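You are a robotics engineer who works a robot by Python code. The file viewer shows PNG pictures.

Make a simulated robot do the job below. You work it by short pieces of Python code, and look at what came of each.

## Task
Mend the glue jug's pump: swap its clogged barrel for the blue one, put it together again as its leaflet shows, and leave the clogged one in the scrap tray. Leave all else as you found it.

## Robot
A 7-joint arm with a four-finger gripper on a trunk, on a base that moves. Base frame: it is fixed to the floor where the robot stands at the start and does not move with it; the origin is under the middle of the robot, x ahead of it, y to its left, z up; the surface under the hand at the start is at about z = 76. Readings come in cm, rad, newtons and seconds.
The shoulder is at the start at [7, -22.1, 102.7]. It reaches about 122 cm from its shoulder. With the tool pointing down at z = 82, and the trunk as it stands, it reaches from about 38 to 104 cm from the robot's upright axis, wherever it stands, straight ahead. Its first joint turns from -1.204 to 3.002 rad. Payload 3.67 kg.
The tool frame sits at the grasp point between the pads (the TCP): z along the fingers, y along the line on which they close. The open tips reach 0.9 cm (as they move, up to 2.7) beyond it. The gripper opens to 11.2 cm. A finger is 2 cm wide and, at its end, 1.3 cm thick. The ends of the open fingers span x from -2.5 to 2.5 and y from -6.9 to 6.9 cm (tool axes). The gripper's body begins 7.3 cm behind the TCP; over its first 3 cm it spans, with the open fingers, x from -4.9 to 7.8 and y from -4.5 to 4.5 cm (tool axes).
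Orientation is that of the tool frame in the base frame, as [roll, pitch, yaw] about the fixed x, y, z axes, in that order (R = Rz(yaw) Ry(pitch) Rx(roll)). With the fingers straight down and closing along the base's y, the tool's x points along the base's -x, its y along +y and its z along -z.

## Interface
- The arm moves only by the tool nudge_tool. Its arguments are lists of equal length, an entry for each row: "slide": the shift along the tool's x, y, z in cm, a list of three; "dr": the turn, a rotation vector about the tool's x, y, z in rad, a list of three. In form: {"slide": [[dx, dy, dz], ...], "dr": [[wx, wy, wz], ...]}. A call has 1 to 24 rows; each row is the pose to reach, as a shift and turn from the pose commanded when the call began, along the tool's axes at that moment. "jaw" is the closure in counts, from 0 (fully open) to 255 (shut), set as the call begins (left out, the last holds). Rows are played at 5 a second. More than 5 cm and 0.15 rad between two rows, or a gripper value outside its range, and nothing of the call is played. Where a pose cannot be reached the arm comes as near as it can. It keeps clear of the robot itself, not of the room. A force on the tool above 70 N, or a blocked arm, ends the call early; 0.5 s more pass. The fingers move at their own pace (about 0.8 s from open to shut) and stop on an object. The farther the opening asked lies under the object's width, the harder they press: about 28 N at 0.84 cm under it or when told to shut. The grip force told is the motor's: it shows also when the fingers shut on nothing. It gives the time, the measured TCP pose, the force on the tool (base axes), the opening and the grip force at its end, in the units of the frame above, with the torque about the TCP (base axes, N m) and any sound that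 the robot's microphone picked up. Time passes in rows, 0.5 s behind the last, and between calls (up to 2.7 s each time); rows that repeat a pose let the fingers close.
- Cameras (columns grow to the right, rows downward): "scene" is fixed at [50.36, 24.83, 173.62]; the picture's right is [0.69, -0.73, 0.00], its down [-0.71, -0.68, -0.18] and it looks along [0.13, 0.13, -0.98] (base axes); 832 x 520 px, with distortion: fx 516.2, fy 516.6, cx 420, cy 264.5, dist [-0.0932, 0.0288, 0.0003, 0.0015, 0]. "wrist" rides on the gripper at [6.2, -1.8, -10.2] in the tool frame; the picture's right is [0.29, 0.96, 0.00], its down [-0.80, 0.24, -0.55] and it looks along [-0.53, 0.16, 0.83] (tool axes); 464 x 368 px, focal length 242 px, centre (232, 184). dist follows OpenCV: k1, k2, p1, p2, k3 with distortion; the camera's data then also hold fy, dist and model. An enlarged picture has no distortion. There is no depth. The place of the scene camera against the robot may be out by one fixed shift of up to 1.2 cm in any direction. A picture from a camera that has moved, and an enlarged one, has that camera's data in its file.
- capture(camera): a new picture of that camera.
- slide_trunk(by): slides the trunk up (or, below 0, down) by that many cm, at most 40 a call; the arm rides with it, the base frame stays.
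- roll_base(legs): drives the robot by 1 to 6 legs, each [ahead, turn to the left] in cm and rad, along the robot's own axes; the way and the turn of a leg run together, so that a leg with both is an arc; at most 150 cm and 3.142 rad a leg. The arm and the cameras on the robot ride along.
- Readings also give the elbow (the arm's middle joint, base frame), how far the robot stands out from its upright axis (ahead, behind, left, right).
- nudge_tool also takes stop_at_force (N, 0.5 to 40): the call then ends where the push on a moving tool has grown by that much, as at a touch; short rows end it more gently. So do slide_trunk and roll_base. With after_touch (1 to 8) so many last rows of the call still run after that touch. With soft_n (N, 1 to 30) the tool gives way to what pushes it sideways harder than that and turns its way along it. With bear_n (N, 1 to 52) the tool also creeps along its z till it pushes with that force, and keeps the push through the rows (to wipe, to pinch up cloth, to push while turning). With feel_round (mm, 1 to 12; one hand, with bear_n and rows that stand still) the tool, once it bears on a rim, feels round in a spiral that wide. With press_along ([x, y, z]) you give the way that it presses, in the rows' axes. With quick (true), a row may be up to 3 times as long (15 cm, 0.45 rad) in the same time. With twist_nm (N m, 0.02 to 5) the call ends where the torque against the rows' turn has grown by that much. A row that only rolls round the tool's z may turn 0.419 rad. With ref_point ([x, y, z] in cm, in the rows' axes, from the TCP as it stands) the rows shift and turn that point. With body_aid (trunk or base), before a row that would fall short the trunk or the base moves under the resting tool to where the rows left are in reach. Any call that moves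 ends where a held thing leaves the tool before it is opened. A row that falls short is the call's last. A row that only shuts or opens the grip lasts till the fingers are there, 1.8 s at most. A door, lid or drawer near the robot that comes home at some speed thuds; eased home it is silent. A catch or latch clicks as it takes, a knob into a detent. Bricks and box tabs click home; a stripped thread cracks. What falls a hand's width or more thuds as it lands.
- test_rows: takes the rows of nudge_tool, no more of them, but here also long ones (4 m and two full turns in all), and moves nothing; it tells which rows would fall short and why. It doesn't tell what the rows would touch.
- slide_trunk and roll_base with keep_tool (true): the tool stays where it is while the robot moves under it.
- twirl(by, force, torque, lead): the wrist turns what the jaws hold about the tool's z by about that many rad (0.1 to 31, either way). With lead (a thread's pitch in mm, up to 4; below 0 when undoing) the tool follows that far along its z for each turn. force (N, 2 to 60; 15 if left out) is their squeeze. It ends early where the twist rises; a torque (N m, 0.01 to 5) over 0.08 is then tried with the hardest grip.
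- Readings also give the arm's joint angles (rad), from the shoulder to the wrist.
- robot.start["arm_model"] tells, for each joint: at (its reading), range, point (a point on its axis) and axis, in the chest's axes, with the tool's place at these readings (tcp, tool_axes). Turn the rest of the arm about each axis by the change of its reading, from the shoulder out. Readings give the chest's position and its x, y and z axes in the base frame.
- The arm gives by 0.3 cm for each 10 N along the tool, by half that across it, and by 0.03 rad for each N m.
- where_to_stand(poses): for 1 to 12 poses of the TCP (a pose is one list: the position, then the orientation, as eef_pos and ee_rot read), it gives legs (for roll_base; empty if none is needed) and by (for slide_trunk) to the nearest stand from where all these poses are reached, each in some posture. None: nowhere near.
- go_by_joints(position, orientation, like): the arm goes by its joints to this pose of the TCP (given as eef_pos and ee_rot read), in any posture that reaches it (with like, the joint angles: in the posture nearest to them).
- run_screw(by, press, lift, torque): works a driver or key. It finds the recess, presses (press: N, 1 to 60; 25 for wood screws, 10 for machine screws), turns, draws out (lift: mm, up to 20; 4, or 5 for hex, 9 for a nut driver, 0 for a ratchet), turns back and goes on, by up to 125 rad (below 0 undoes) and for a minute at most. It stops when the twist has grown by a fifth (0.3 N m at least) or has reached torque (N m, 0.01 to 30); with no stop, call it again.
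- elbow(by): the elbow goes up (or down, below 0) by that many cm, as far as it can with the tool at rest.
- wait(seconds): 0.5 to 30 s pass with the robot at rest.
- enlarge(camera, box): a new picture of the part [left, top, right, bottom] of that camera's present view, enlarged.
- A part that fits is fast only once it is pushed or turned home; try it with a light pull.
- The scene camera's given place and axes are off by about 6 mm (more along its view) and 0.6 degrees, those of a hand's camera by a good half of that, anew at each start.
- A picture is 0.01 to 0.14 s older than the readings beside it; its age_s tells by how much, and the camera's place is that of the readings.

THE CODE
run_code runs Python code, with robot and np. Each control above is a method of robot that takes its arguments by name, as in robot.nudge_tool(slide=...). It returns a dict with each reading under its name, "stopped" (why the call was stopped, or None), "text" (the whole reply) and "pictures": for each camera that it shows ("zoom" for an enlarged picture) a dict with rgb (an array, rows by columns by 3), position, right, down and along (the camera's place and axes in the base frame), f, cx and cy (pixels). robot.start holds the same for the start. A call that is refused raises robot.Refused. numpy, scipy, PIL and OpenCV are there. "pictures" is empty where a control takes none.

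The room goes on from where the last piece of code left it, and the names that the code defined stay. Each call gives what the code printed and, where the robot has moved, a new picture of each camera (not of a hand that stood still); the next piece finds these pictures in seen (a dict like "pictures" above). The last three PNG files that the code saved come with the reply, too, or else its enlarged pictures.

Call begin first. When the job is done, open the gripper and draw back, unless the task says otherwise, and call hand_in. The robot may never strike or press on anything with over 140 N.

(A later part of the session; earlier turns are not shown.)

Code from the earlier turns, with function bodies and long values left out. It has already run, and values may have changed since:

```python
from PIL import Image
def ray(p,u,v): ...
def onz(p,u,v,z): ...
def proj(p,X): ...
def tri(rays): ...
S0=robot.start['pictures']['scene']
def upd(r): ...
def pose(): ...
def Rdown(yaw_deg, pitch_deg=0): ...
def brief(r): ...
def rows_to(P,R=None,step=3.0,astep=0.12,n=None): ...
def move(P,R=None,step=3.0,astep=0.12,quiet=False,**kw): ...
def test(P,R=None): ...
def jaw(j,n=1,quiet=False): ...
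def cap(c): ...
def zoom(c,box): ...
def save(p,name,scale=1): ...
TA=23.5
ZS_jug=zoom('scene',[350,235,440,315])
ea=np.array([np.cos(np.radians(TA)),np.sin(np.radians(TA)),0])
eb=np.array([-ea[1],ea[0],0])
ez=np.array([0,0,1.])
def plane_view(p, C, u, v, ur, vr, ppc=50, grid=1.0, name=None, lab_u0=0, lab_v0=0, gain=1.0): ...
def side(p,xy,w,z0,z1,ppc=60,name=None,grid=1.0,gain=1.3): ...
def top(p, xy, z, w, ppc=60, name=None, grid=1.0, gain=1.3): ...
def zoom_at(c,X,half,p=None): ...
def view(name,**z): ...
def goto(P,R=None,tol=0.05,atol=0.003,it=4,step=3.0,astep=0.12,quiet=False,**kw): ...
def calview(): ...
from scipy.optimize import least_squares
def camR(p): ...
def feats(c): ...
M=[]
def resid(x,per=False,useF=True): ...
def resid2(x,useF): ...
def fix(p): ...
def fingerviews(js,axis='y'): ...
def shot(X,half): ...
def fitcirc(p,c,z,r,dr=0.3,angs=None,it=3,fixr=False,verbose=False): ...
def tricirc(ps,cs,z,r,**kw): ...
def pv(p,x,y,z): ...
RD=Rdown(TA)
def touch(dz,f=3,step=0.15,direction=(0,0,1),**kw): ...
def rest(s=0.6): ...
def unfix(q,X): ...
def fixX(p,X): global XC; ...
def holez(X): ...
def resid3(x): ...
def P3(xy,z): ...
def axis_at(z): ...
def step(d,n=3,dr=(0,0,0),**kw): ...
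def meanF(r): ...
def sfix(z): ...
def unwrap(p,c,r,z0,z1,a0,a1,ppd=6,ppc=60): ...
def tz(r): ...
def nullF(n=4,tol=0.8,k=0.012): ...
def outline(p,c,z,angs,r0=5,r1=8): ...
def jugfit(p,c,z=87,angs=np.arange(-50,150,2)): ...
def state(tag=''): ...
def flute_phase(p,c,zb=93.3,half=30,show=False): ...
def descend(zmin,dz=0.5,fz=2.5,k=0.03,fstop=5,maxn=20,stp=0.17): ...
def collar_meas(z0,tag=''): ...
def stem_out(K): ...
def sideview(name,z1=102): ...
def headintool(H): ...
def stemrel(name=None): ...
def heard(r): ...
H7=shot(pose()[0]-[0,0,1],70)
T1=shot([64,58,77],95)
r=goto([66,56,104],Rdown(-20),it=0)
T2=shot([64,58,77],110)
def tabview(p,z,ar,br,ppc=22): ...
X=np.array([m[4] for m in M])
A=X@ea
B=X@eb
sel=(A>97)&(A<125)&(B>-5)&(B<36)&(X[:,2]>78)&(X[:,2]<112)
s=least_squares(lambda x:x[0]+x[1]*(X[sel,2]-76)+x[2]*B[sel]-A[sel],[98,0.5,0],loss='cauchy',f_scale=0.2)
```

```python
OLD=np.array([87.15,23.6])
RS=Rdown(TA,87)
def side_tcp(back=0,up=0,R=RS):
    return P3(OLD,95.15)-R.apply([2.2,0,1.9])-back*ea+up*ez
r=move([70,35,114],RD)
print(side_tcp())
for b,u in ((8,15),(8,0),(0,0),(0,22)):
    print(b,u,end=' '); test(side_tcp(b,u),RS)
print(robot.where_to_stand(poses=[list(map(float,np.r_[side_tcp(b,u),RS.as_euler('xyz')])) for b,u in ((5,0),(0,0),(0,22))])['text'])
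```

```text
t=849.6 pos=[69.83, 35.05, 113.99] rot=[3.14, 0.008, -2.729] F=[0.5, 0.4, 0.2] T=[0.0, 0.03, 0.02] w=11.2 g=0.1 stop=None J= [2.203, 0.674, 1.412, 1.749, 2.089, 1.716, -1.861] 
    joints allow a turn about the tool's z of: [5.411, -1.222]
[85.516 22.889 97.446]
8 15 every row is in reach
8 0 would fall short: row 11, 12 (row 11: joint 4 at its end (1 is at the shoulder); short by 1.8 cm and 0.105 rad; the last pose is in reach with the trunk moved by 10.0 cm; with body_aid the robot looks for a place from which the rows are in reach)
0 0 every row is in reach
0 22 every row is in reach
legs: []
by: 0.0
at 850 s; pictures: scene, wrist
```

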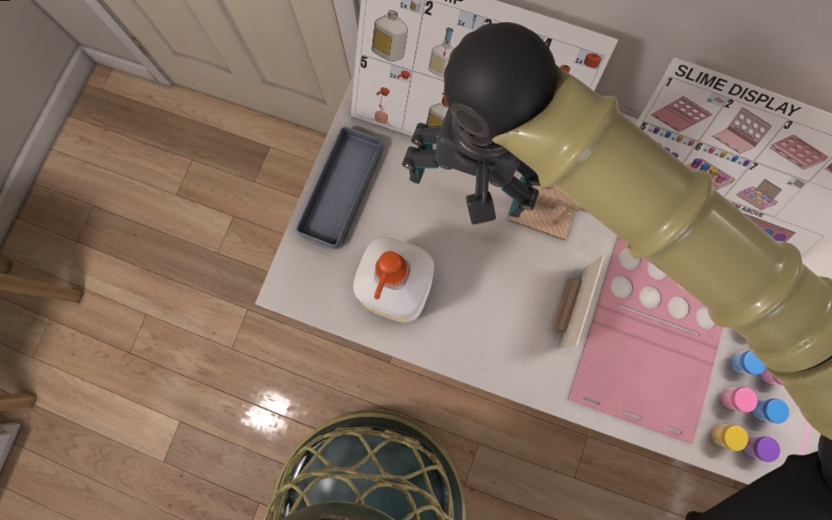

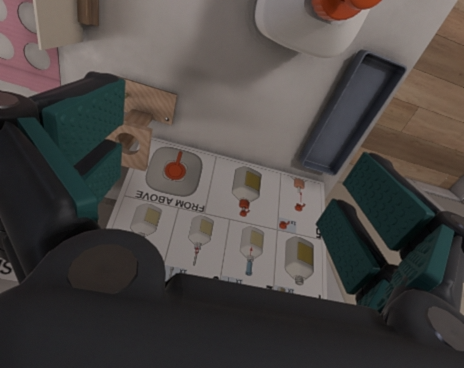

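```python
r=move(side_tcp(3,17),Rdown(TA,30),jaw=125)
r=move(side_tcp(0,15),RS); print(r['elbow'])
r=goto(side_tcp(0,5),RS,it=1,step=1.0,stop_at_force=4); print(r['elbow'])
O1=shot(P3(OLD,95),70)
```

```text
t=851.6 pos=[82.64, 21.93, 114.39] rot=[-3.139, 0.522, -2.733] F=[-0.5, 0.1, 0.1] T=[0.01, -0.05, -0.03] w=5.69 g=0.1 stop=None J= [2.288, 1.012, 1.353, 1.974, 1.592, 1.574, -2.011] 
    joints allow a turn about the tool's z of: [4.887, -0.873]
t=853.9 pos=[85.67, 22.56, 112.4] rot=[3.121, 1.518, -2.752] F=[-0.3, -0.3, 0.1] T=[-0.02, -0.03, 0.02] w=5.69 g=0.1 stop=None J= [2.121, 1.162, 1.23, 2.337, 0.318, 1.34, -1.559] 
    joints allow a turn about the tool's z of: [5.061, -3.316]
[70.61, -34.05, 113.83]
t=859.3 pos=[85.78, 22.88, 102.34] rot=[3.122, 1.516, -2.751] F=[0.0, -0.8, -0.1] T=[0.01, 0.0, 0.04] w=5.69 g=0.1 stop=None J= [1.995, 1.157, 1.134, 2.367, 0.108, 1.368, -1.428] 
    joints allow a turn about the tool's z of: [5.061, -3.142]
[72.11, -33.04, 110.62]
at 860 s; pictures: scene, wrist, 984_zoom.png
```

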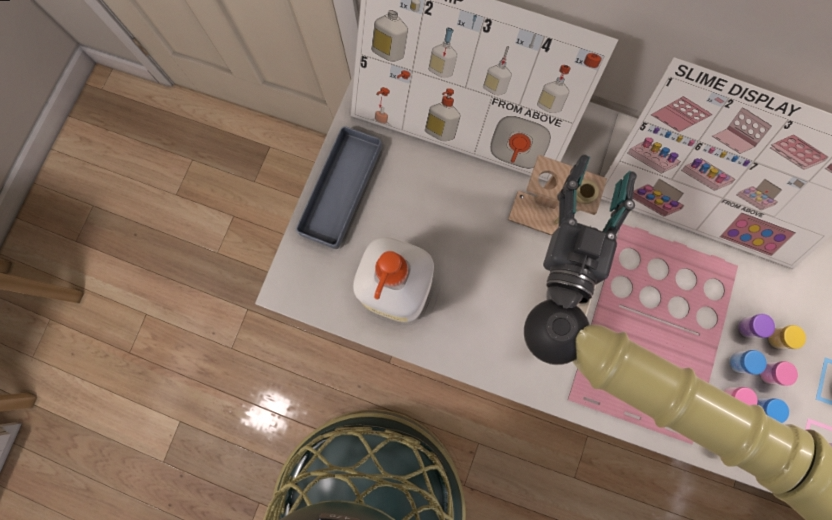

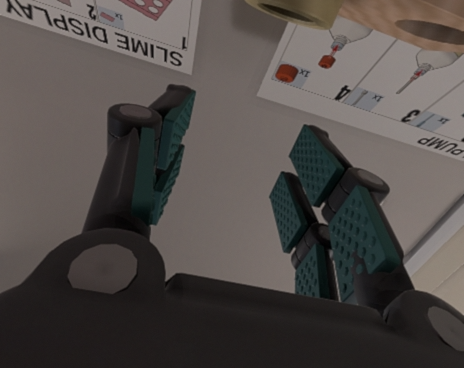

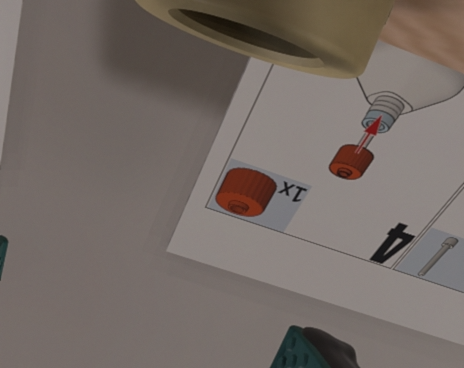

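```python
r=goto(side_tcp(0,1.2),RS,it=1,step=0.5,stop_at_force=3)
r=goto(side_tcp(0,0),RS,it=1,step=0.15,stop_at_force=3); r=rest()
So=sfix(zoom('scene',[545,150,640,230]))
O2=cap('wrist')
```

```text
t=862.5 pos=[85.62, 22.84, 98.51] rot=[-3.067, 1.519, -2.654] F=[-0.3, 0.6, -0.2] T=[-0.01, -0.01, -0.01] w=5.69 g=0.1 stop=None J= [1.923, 1.155, 1.112, 2.368, 0.017, 1.377, -1.389] 
    joints allow a turn about the tool's z of: [5.061, -3.142]
t=865.3 pos=[85.63, 22.87, 97.42] rot=[3.071, 1.517, -2.801] F=[-0.4, -0.1, -0.2] T=[0.01, -0.02, -0.01] w=5.69 g=0.0 stop=None J= [1.908, 1.15, 1.1, 2.365, -0.003, 1.386, -1.365] 
    joints allow a turn about the tool's z of: [4.887, -3.316]
t=865.9 pos=[85.62, 22.87, 97.41] rot=[3.072, 1.517, -2.802] F=[-0.4, 0.1, 0.2] T=[0.02, -0.03, 0.0] w=5.69 g=0.0 stop=None J= [1.908, 1.15, 1.1, 2.365, -0.003, 1.386, -1.365] 
    mean force: [-0.17, 0.41, 0.28]
at 866 s; pictures: scene, wrist, 991_zoom.png
```

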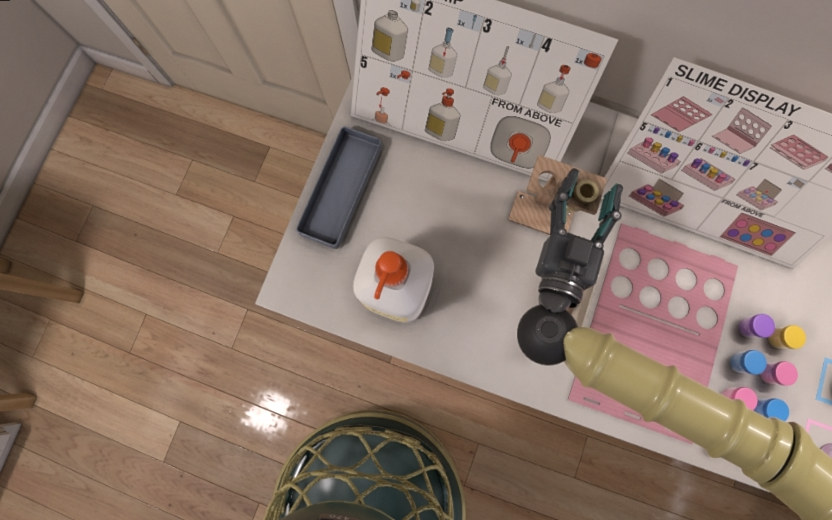

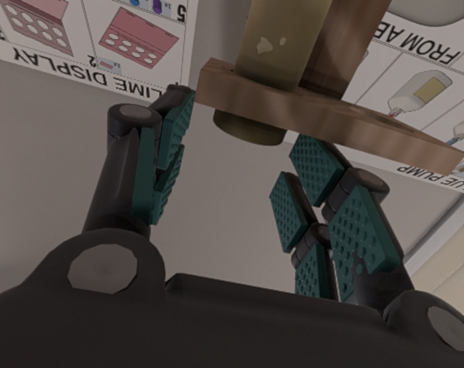

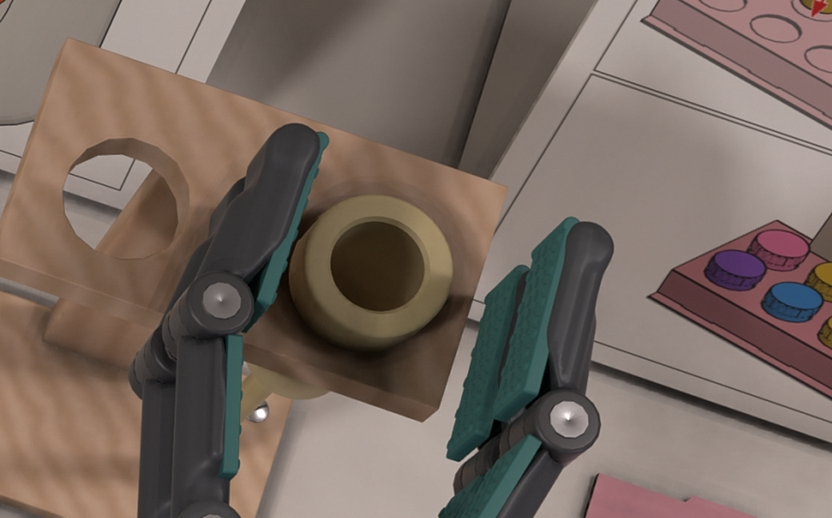

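```python
r=jaw(160,2); r=jaw(174,3); r=jaw(205,3)
p,R=pose(); OLD_UP=pose()
r=move(p+[0,0,2],R,step=0.2,stop_at_force=4); r=rest()
So=sfix(zoom('scene',[545,150,640,230]))
```

```text
t=866.7 pos=[85.6, 22.91, 97.37] rot=[3.063, 1.516, -2.808] F=[-0.2, -0.6, 0.0] T=[0.01, -0.01, 0.01] w=4.21 g=0.0 stop=None J= [1.908, 1.15, 1.1, 2.365, -0.003, 1.386, -1.363] 
    mean force: [0.07, 0.2, -0.22] joints allow a turn about the tool's z of: [4.887, -3.316]
t=867.7 pos=[85.65, 22.87, 97.42] rot=[3.056, 1.516, -2.82] F=[0.3, -0.2, -1.1] T=[0.0, 0.0, 0.0] w=3.67 g=1.8 stop=None J= [1.909, 1.152, 1.1, 2.365, -0.002, 1.384, -1.365] 
    mean force: [0.1, -0.01, -0.36] joints allow a turn about the tool's z of: [4.887, -3.316]
t=868.7 pos=[85.62, 22.91, 97.41] rot=[3.123, 1.519, -2.75] F=[0.5, 0.0, 1.3] T=[0.04, 0.0, -0.01] w=3.67 g=24.8 stop=None J= [1.909, 1.148, 1.098, 2.365, -0.005, 1.388, -1.365] 
    mean force: [0.18, -0.44, 0.65] joints allow a turn about the tool's z of: [4.887, -3.316]
t=871.2 pos=[85.56, 22.97, 99.39] rot=[3.137, 1.519, -2.733] F=[0.6, 0.5, -0.6] T=[-0.01, -0.02, 0.01] w=3.67 g=25.4 stop=None J= [1.944, 1.152, 1.108, 2.367, 0.038, 1.381, -1.388] 
    joints allow a turn about the tool's z of: [5.061, -3.142]
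t=871.8 pos=[85.57, 22.96, 99.41] rot=[3.135, 1.519, -2.738] F=[0.0, -0.3, 0.2] T=[0.02, 0.01, -0.07] w=3.67 g=25.7 stop=None J= [1.944, 1.152, 1.108, 2.367, 0.038, 1.381, -1.388] 
    mean force: [0.11, 0.26, -0.44]
at 872 s; pictures: scene, wrist, 999_zoom.png
```

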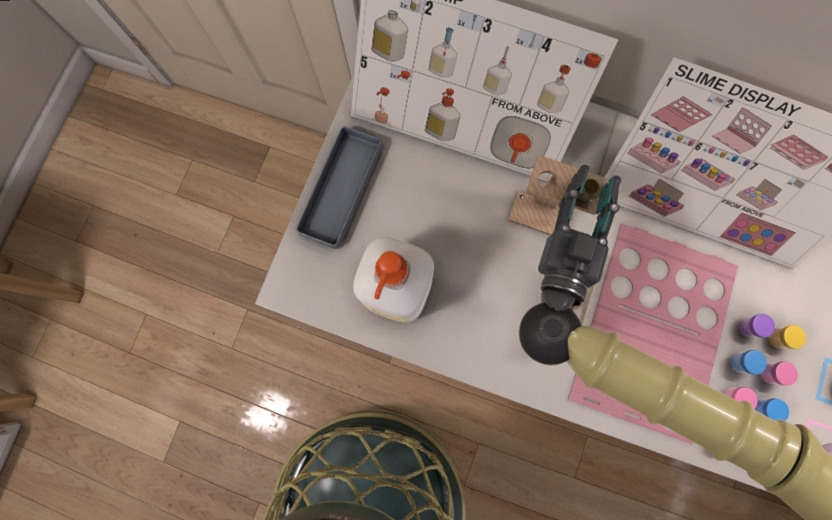

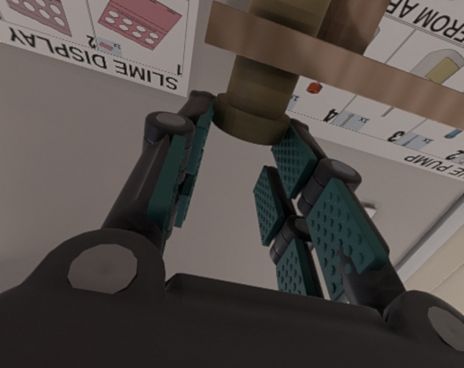

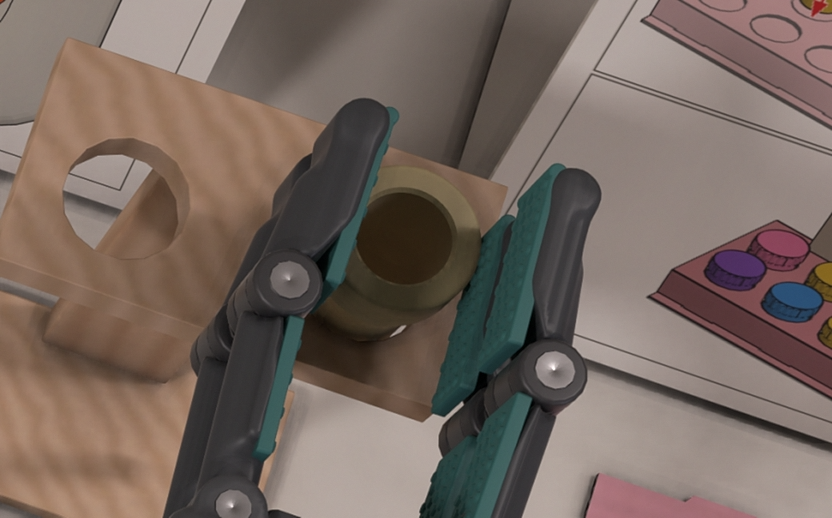

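```python
p0,R=OLD_UP
r=move(p0+[0,0,8],R,step=0.3,stop_at_force=4)
if not r['stopped']:
    r=move(p0+[0,0,22],R,step=0.7,stop_at_force=4); r=rest()
So=sfix(zoom('scene',[530,90,690,230]))
```

```text
t=876.5 pos=[85.65, 22.88, 105.43] rot=[3.128, 1.518, -2.744] F=[1.0, 0.0, -0.1] T=[0.0, 0.02, 0.0] w=3.67 g=25.1 stop=None J= [2.044, 1.159, 1.157, 2.361, 0.176, 1.358, -1.466] 
    joints allow a turn about the tool's z of: [5.061, -3.316]
t=882.6 pos=[85.82, 23.04, 119.27] rot=[3.139, 1.516, -2.735] F=[0.5, -0.6, -0.9] T=[-0.01, -0.01, 0.0] w=3.67 g=24.8 stop=None J= [2.213, 1.134, 1.283, 2.283, 0.463, 1.332, -1.642] 
    joints allow a turn about the tool's z of: [5.236, -1.92]
t=883.2 pos=[85.81, 23.04, 119.27] rot=[3.134, 1.519, -2.738] F=[-0.6, -0.7, 0.5] T=[-0.01, -0.03, 0.0] w=3.67 g=25.3 stop=None J= [2.213, 1.136, 1.283, 2.283, 0.463, 1.332, -1.642] 
    mean force: [-0.13, -0.26, -0.14]
at 883 s; pictures: scene, wrist, 1004_zoom.png
```

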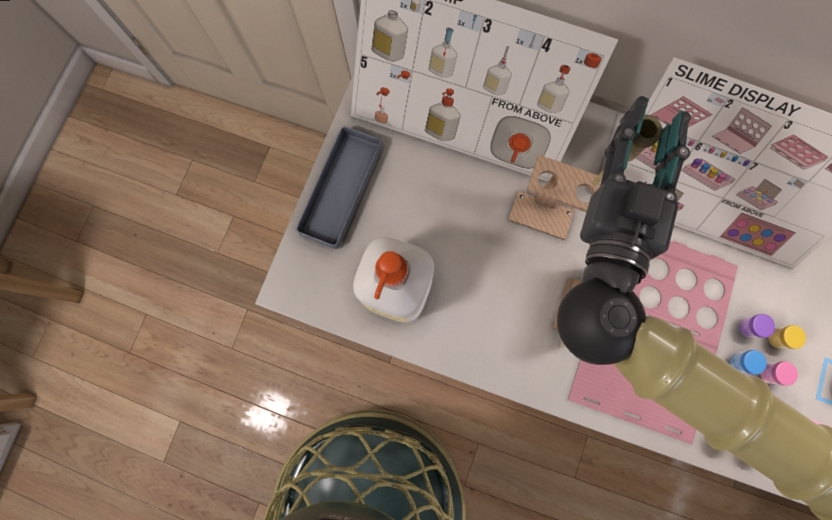

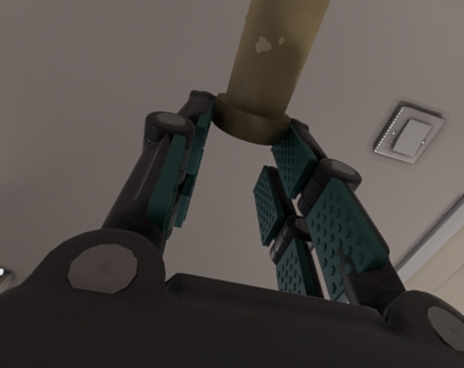

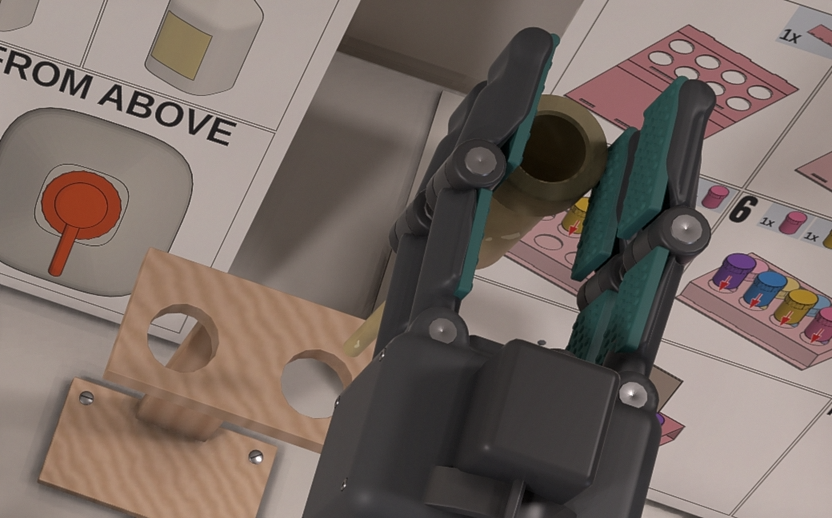

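```python
def AB(a,b,z): return a*ea+b*eb+z*ez
RT=Rdown(TA-1.4)
r=move(pose()[0]+[0,0,1.5]-1.0*ea,RS)
r=move(AB(87,-11,116),RD,astep=0.07)
Oa=cap('wrist')
t=test(AB(91,28.1,112),RT)
r=move(AB(91,28.1,112),RT,step=1.8)
test(AB(92.9,28.1,80),RT)
r=goto(AB(92.5,28.1,90),RT,it=1,step=1.5,stop_at_force=4)
So=sfix(zoom('scene',[270,100,430,260]))
```

```text
t=883.9 pos=[84.81, 22.42, 120.95] rot=[3.136, 1.516, -2.742] F=[0.7, 0.1, -0.7] T=[-0.03, 0.02, -0.01] w=3.67 g=25.4 stop=None J= [2.244, 1.136, 1.293, 2.29, 0.501, 1.344, -1.66] 
    joints allow a turn about the tool's z of: [5.236, -1.92]
t=888.8 pos=[84.03, 24.73, 116.09] rot=[3.14, -0.001, -2.726] F=[0.0, -0.3, -0.4] T=[0.03, -0.02, 0.0] w=3.67 g=25.2 stop=None J= [2.234, 0.826, 1.33, 1.588, 2.023, 1.817, -2.175] 
    joints allow a turn about the tool's z of: [5.76, -0.873]
every row is in reach
t=893.7 pos=[72.28, 62.01, 111.89] rot=[3.141, 0.003, -2.754] F=[0.3, -1.5, -1.0] T=[0.02, -0.04, -0.01] w=3.67 g=25.1 stop=None J= [2.072, 0.15, 1.354, 1.077, 2.066, 1.691, -2.011] 
    joints allow a turn about the tool's z of: [5.236, -1.047]
every row is in reach
t=903.8 pos=[73.52, 62.64, 90.14] rot=[-3.141, 0.002, -2.756] F=[0.7, 0.5, -0.2] T=[0.06, 0.0, -0.01] w=3.67 g=25.1 stop=None J= [1.878, 0.197, 1.265, 1.243, 1.934, 1.449, -1.937] 
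    joints allow a turn about the tool's z of: [5.236, -1.047]
at 904 s; pictures: scene, wrist, 1014_zoom.png
```

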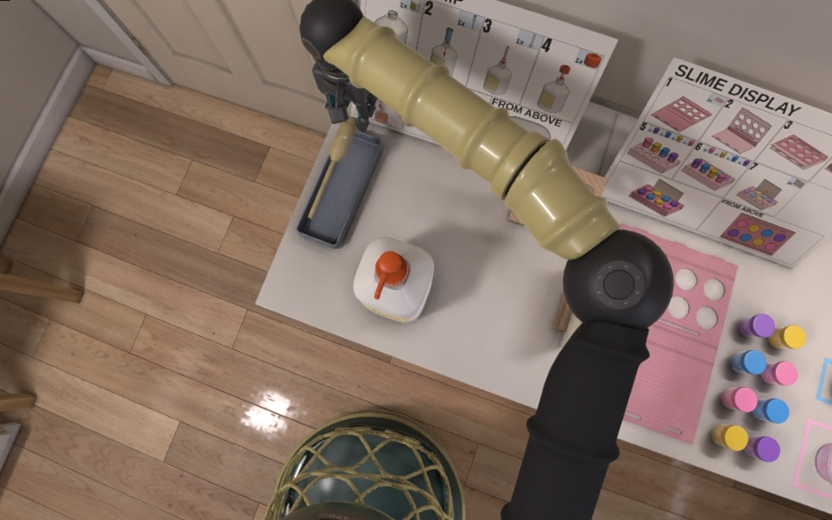

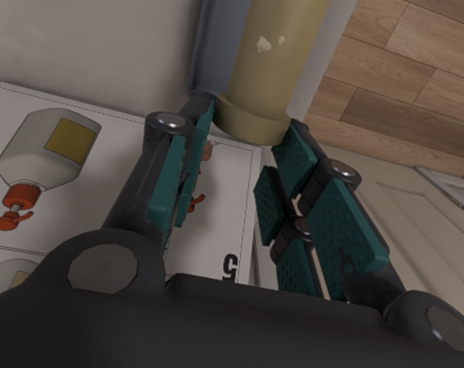

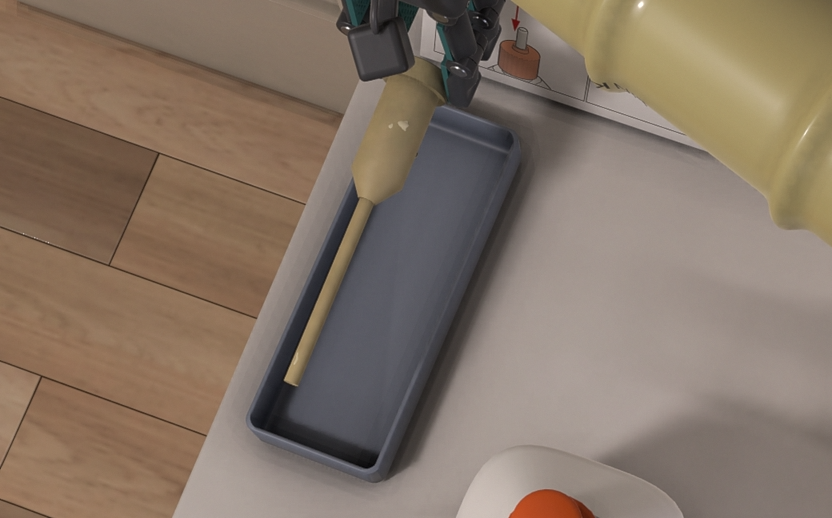

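```python
p,R=pose()
def ab(X): X=np.array(X); return np.array([X@ea,X@eb,X[2]])
print('tip',ab(onz(So,291,384,p[2]-2.9)),'tcp',ab(p))
print('tray',[ab(onz(So,u,v,79)) for u,v in ((247,420),(380,478),(520,140))])
r=goto(AB(92.85,28.1,82.4),RT,it=2,step=0.6,stop_at_force=3)
O3=shot(AB(92,28.1,79),110); p,R=pose(); print(ab(p))
ia=plane_view(O3,[0,0,79],ea,eb,(87,98),(22.5,33.5),50,0.5,gain=1.8)
Image.fromarray(ia).save('a.png')
So=sfix(zoom('scene',[270,100,430,260]))
```

```text
tip [72.476 29.03  87.24 ] tcp [92.4   28.129 90.14 ]
tray [array([71.097, 33.16 , 79.   ]), array([70.518, 24.432, 79.   ]), array([93.204, 24.205, 79.   ])]
t=908.6 pos=[74.0, 62.78, 82.25] rot=[-3.141, 0.003, -2.753] F=[-0.2, -0.1, 0.0] T=[-0.02, 0.01, 0.0] w=3.67 g=25.2 stop=None J= [1.812, 0.195, 1.213, 1.253, 1.897, 1.361, -1.932] 
    joints allow a turn about the tool's z of: [5.236, -1.047]
[92.923 28.054 82.27 ]
at 909 s; pictures: scene, wrist, a.png
```

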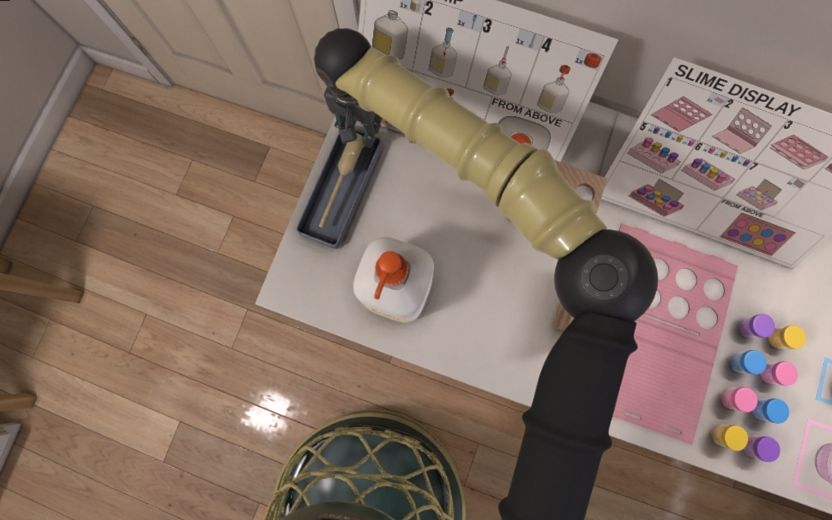

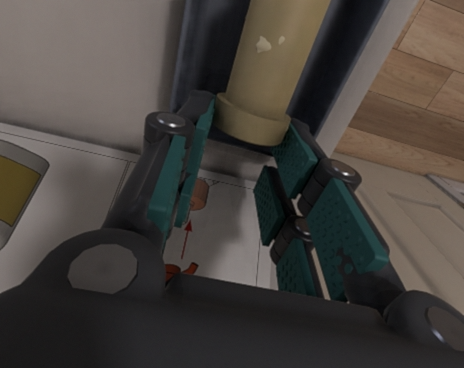

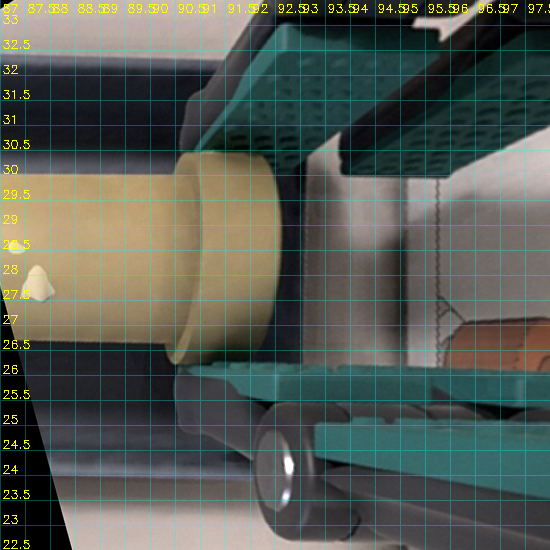

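```python
r=touch(2.6,2,0.11); r=rest(); print(ab(pose()[0]))
So=sfix(zoom('scene',[270,100,430,260]))
```

```text
t=914.1 pos=[74.04, 62.75, 80.12] rot=[-3.141, -0.004, -2.758] F=[0.0, -0.5, 1.7] T=[0.03, 0.0, -0.01] w=3.67 g=24.9 stop=stopped in row 22: the force on the tool changed by as much as was asked; the commanded pose now lies on the row's line, as far along as the tool got J= [1.789, 0.192, 1.204, 1.248, 1.887, 1.344, -1.927] 
    joints allow a turn about the tool's z of: [5.236, -1.047] stopped in row 22: the force on the tool changed by as much as was asked; the commanded pose now lies on the row's line, as far along as the tool got
t=914.7 pos=[74.05, 62.75, 80.12] rot=[-3.141, -0.004, -2.758] F=[0.1, 0.8, 1.1] T=[0.01, 0.02, 0.01] w=3.67 g=25.5 stop=None J= [1.789, 0.192, 1.204, 1.248, 1.887, 1.344, -1.927] 
    mean force: [-0.23, 0.46, 0.97]
[92.93  28.018 80.12 ]
at 915 s; pictures: scene, wrist, 1026_zoom.png
```

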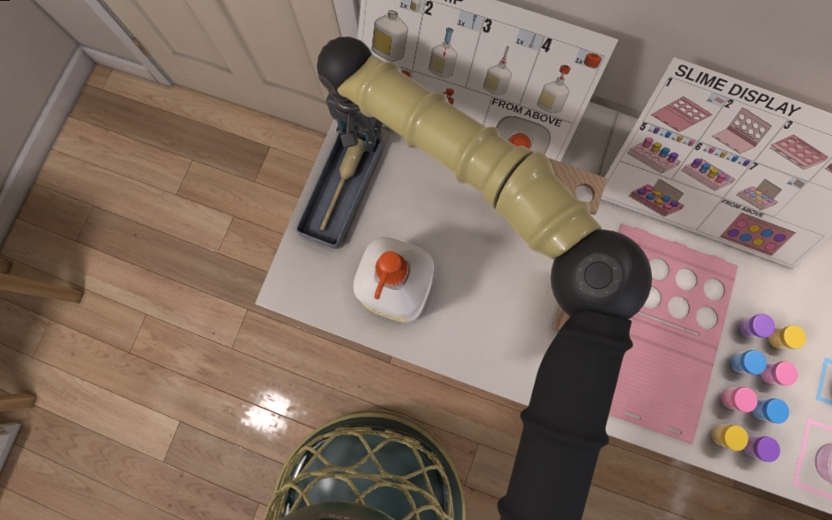

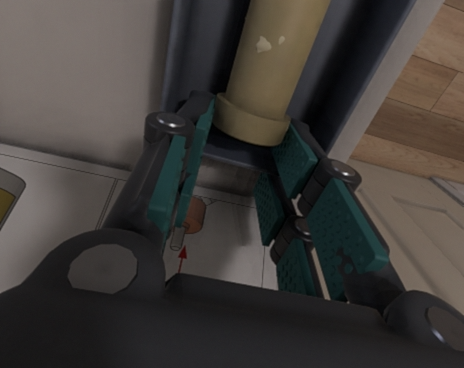

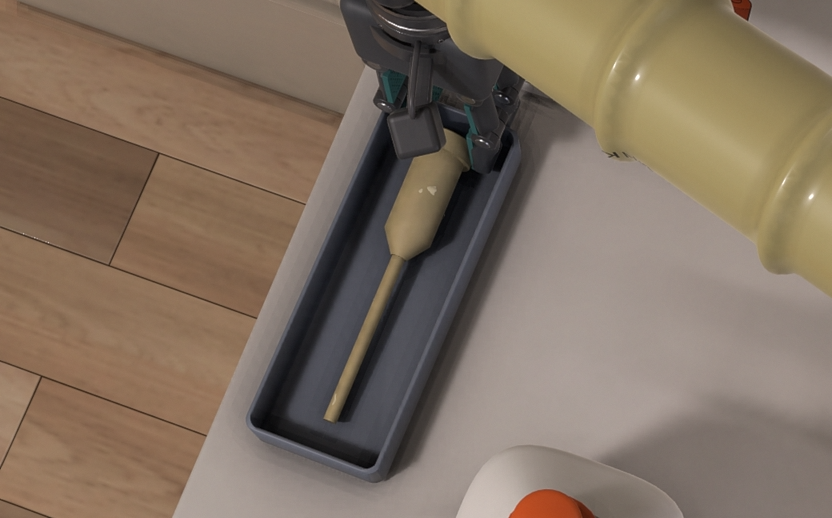

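```python
r=jaw(174,2); r=jaw(160,3)
r=touch(4,4,0.25,direction=(0,0,-1))
if not r['stopped']:
    r=move(AB(88,28,113),RT,step=2)
    r=jaw(0,1)
    r=move(AB(62,0,116),RD,step=2.5)
    r=move([44,12,114],RD)
    r=rest(2)
SF=cap('scene')
z1=sfix(zoom('scene',[280,110,460,335])); z2=sfix(zoom('scene',[350,235,440,315]))
x=jugfit(z2,[57.4,37.5],angs=np.arange(-30,150,2))
Image.fromarray(np.hstack([ZS_jug['rgb'],z2['rgb']])).save('b.png'); save(z1,'a.png')
df=np.abs(np.array(SF['rgb'],float)-np.array(S0['rgb'],float)).mean(2)
Image.fromarray(np.clip(df*4,0,255).astype(np.uint8)).save('c.png')
```

```text
t=915.4 pos=[74.09, 62.74, 80.08] rot=[3.141, -0.004, -2.758] F=[0.2, 0.2, 0.2] T=[0.02, 0.0, -0.01] w=3.58 g=1.6 stop=None J= [1.789, 0.192, 1.204, 1.248, 1.887, 1.344, -1.929] 
    mean force: [-0.19, 0.18, 0.23] joints allow a turn about the tool's z of: [5.236, -1.047]
t=916.4 pos=[74.0, 62.74, 80.13] rot=[3.141, -0.004, -2.758] F=[-0.5, 0.4, -0.2] T=[-0.02, 0.04, 0.0] w=4.15 g=0.1 stop=None J= [1.789, 0.192, 1.206, 1.25, 1.888, 1.344, -1.927] 
    mean force: [-0.23, 0.0, -0.16] joints allow a turn about the tool's z of: [5.236, -1.047]
t=920.0 pos=[73.87, 62.77, 84.06] rot=[3.141, -0.004, -2.758] F=[0.1, -0.1, -0.5] T=[0.01, 0.0, -0.02] w=4.15 g=0.1 stop=None J= [1.827, 0.195, 1.227, 1.246, 1.911, 1.384, -1.932] 
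    joints allow a turn about the tool's z of: [5.236, -1.047]
t=923.4 pos=[69.47, 60.76, 113.21] rot=[3.141, -0.006, -2.758] F=[0.8, 0.2, -0.6] T=[0.01, 0.01, -0.01] w=4.15 g=0.1 stop=None J= [2.094, 0.176, 1.381, 1.152, 2.08, 1.703, -1.946] 
    joints allow a turn about the tool's z of: [5.236, -1.047]
t=924.1 pos=[69.49, 60.8, 113.2] rot=[3.138, 0.003, -2.76] F=[-0.2, 0.6, -0.2] T=[0.02, 0.0, 0.0] w=11.16 g=0.0 stop=None J= [2.094, 0.178, 1.381, 1.155, 2.077, 1.696, -1.944] 
    mean force: [-0.14, -0.17, -0.34] joints allow a turn about the tool's z of: [5.236, -1.047]
t=928.3 pos=[57.05, 24.6, 115.75] rot=[-3.137, -0.004, -2.728] F=[-0.2, 0.2, -0.4] T=[0.01, 0.0, 0.0] w=11.16 g=0.1 stop=None J= [2.358, 0.805, 1.45, 2.066, 2.265, 1.716, -1.66] 
    joints allow a turn about the tool's z of: [5.061, -1.571]
t=930.2 pos=[44.22, 12.16, 113.98] rot=[-3.141, 0.01, -2.726] F=[0.3, -0.4, 0.7] T=[-0.03, -0.01, 0.0] w=11.16 g=0.1 stop=None J= [2.522, 0.958, 1.539, 2.395, 2.485, 1.67, -1.464] 
    joints allow a turn about the tool's z of: [4.712, -1.92]
t=932.2 pos=[44.23, 12.16, 113.99] rot=[-3.139, 0.004, -2.728] F=[-0.1, -0.7, 0.2] T=[-0.02, -0.01, 0.01] w=11.16 g=0.1 stop=None J= [2.52, 0.956, 1.538, 2.393, 2.487, 1.672, -1.464] 
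    mean force: [0.12, 0.1, -0.07]
jug [57.58  37.842] heading 23.72 [6.249 3.514] 0.9555555555555556
at 932 s; pictures: scene, wrist, b.png, a.png, c.png
```

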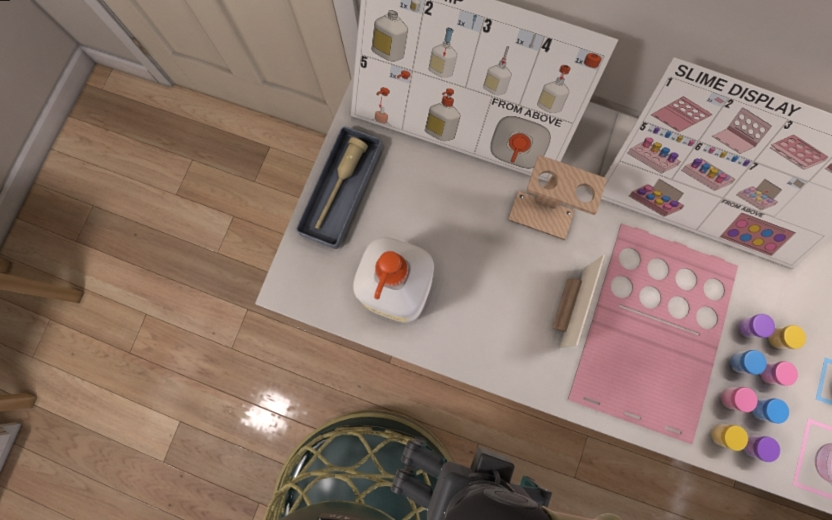

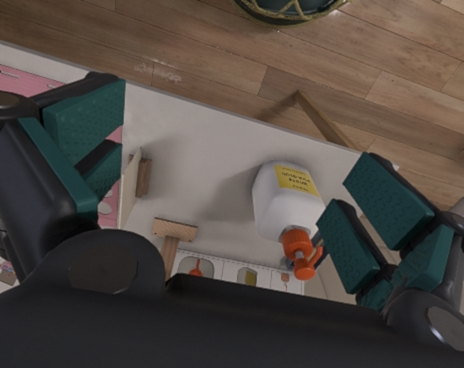

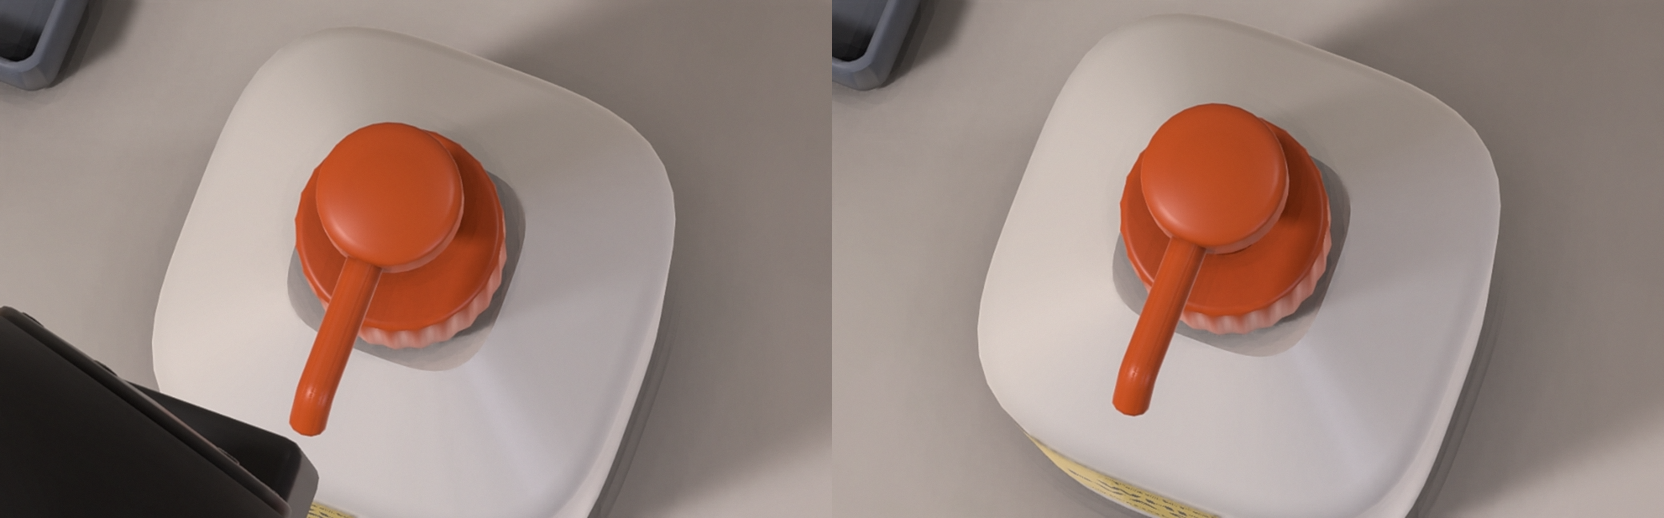

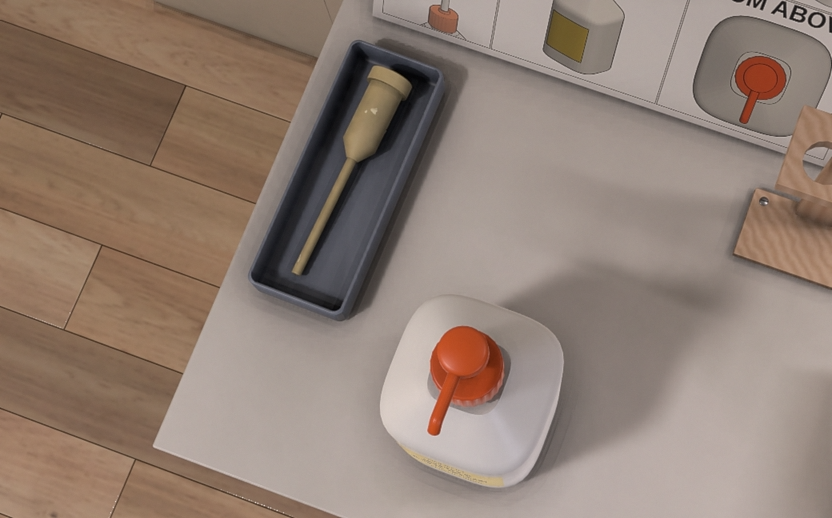

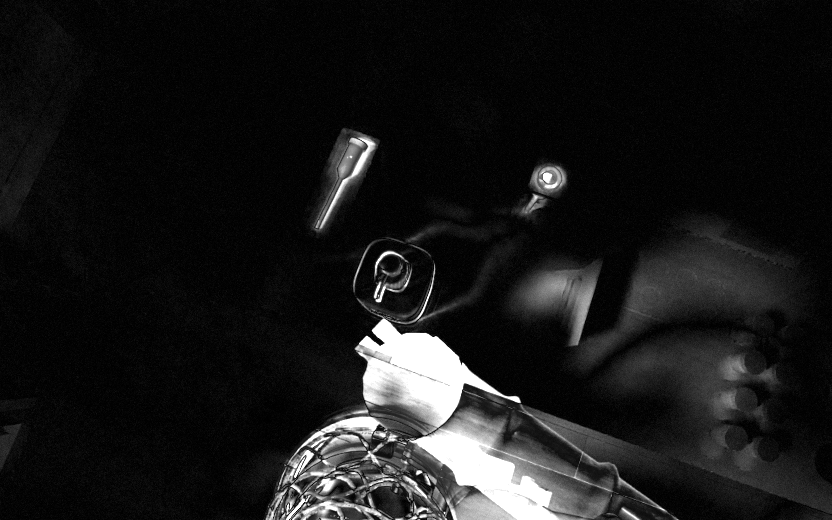

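Request:
hand_in()

```text
Handed in.
```

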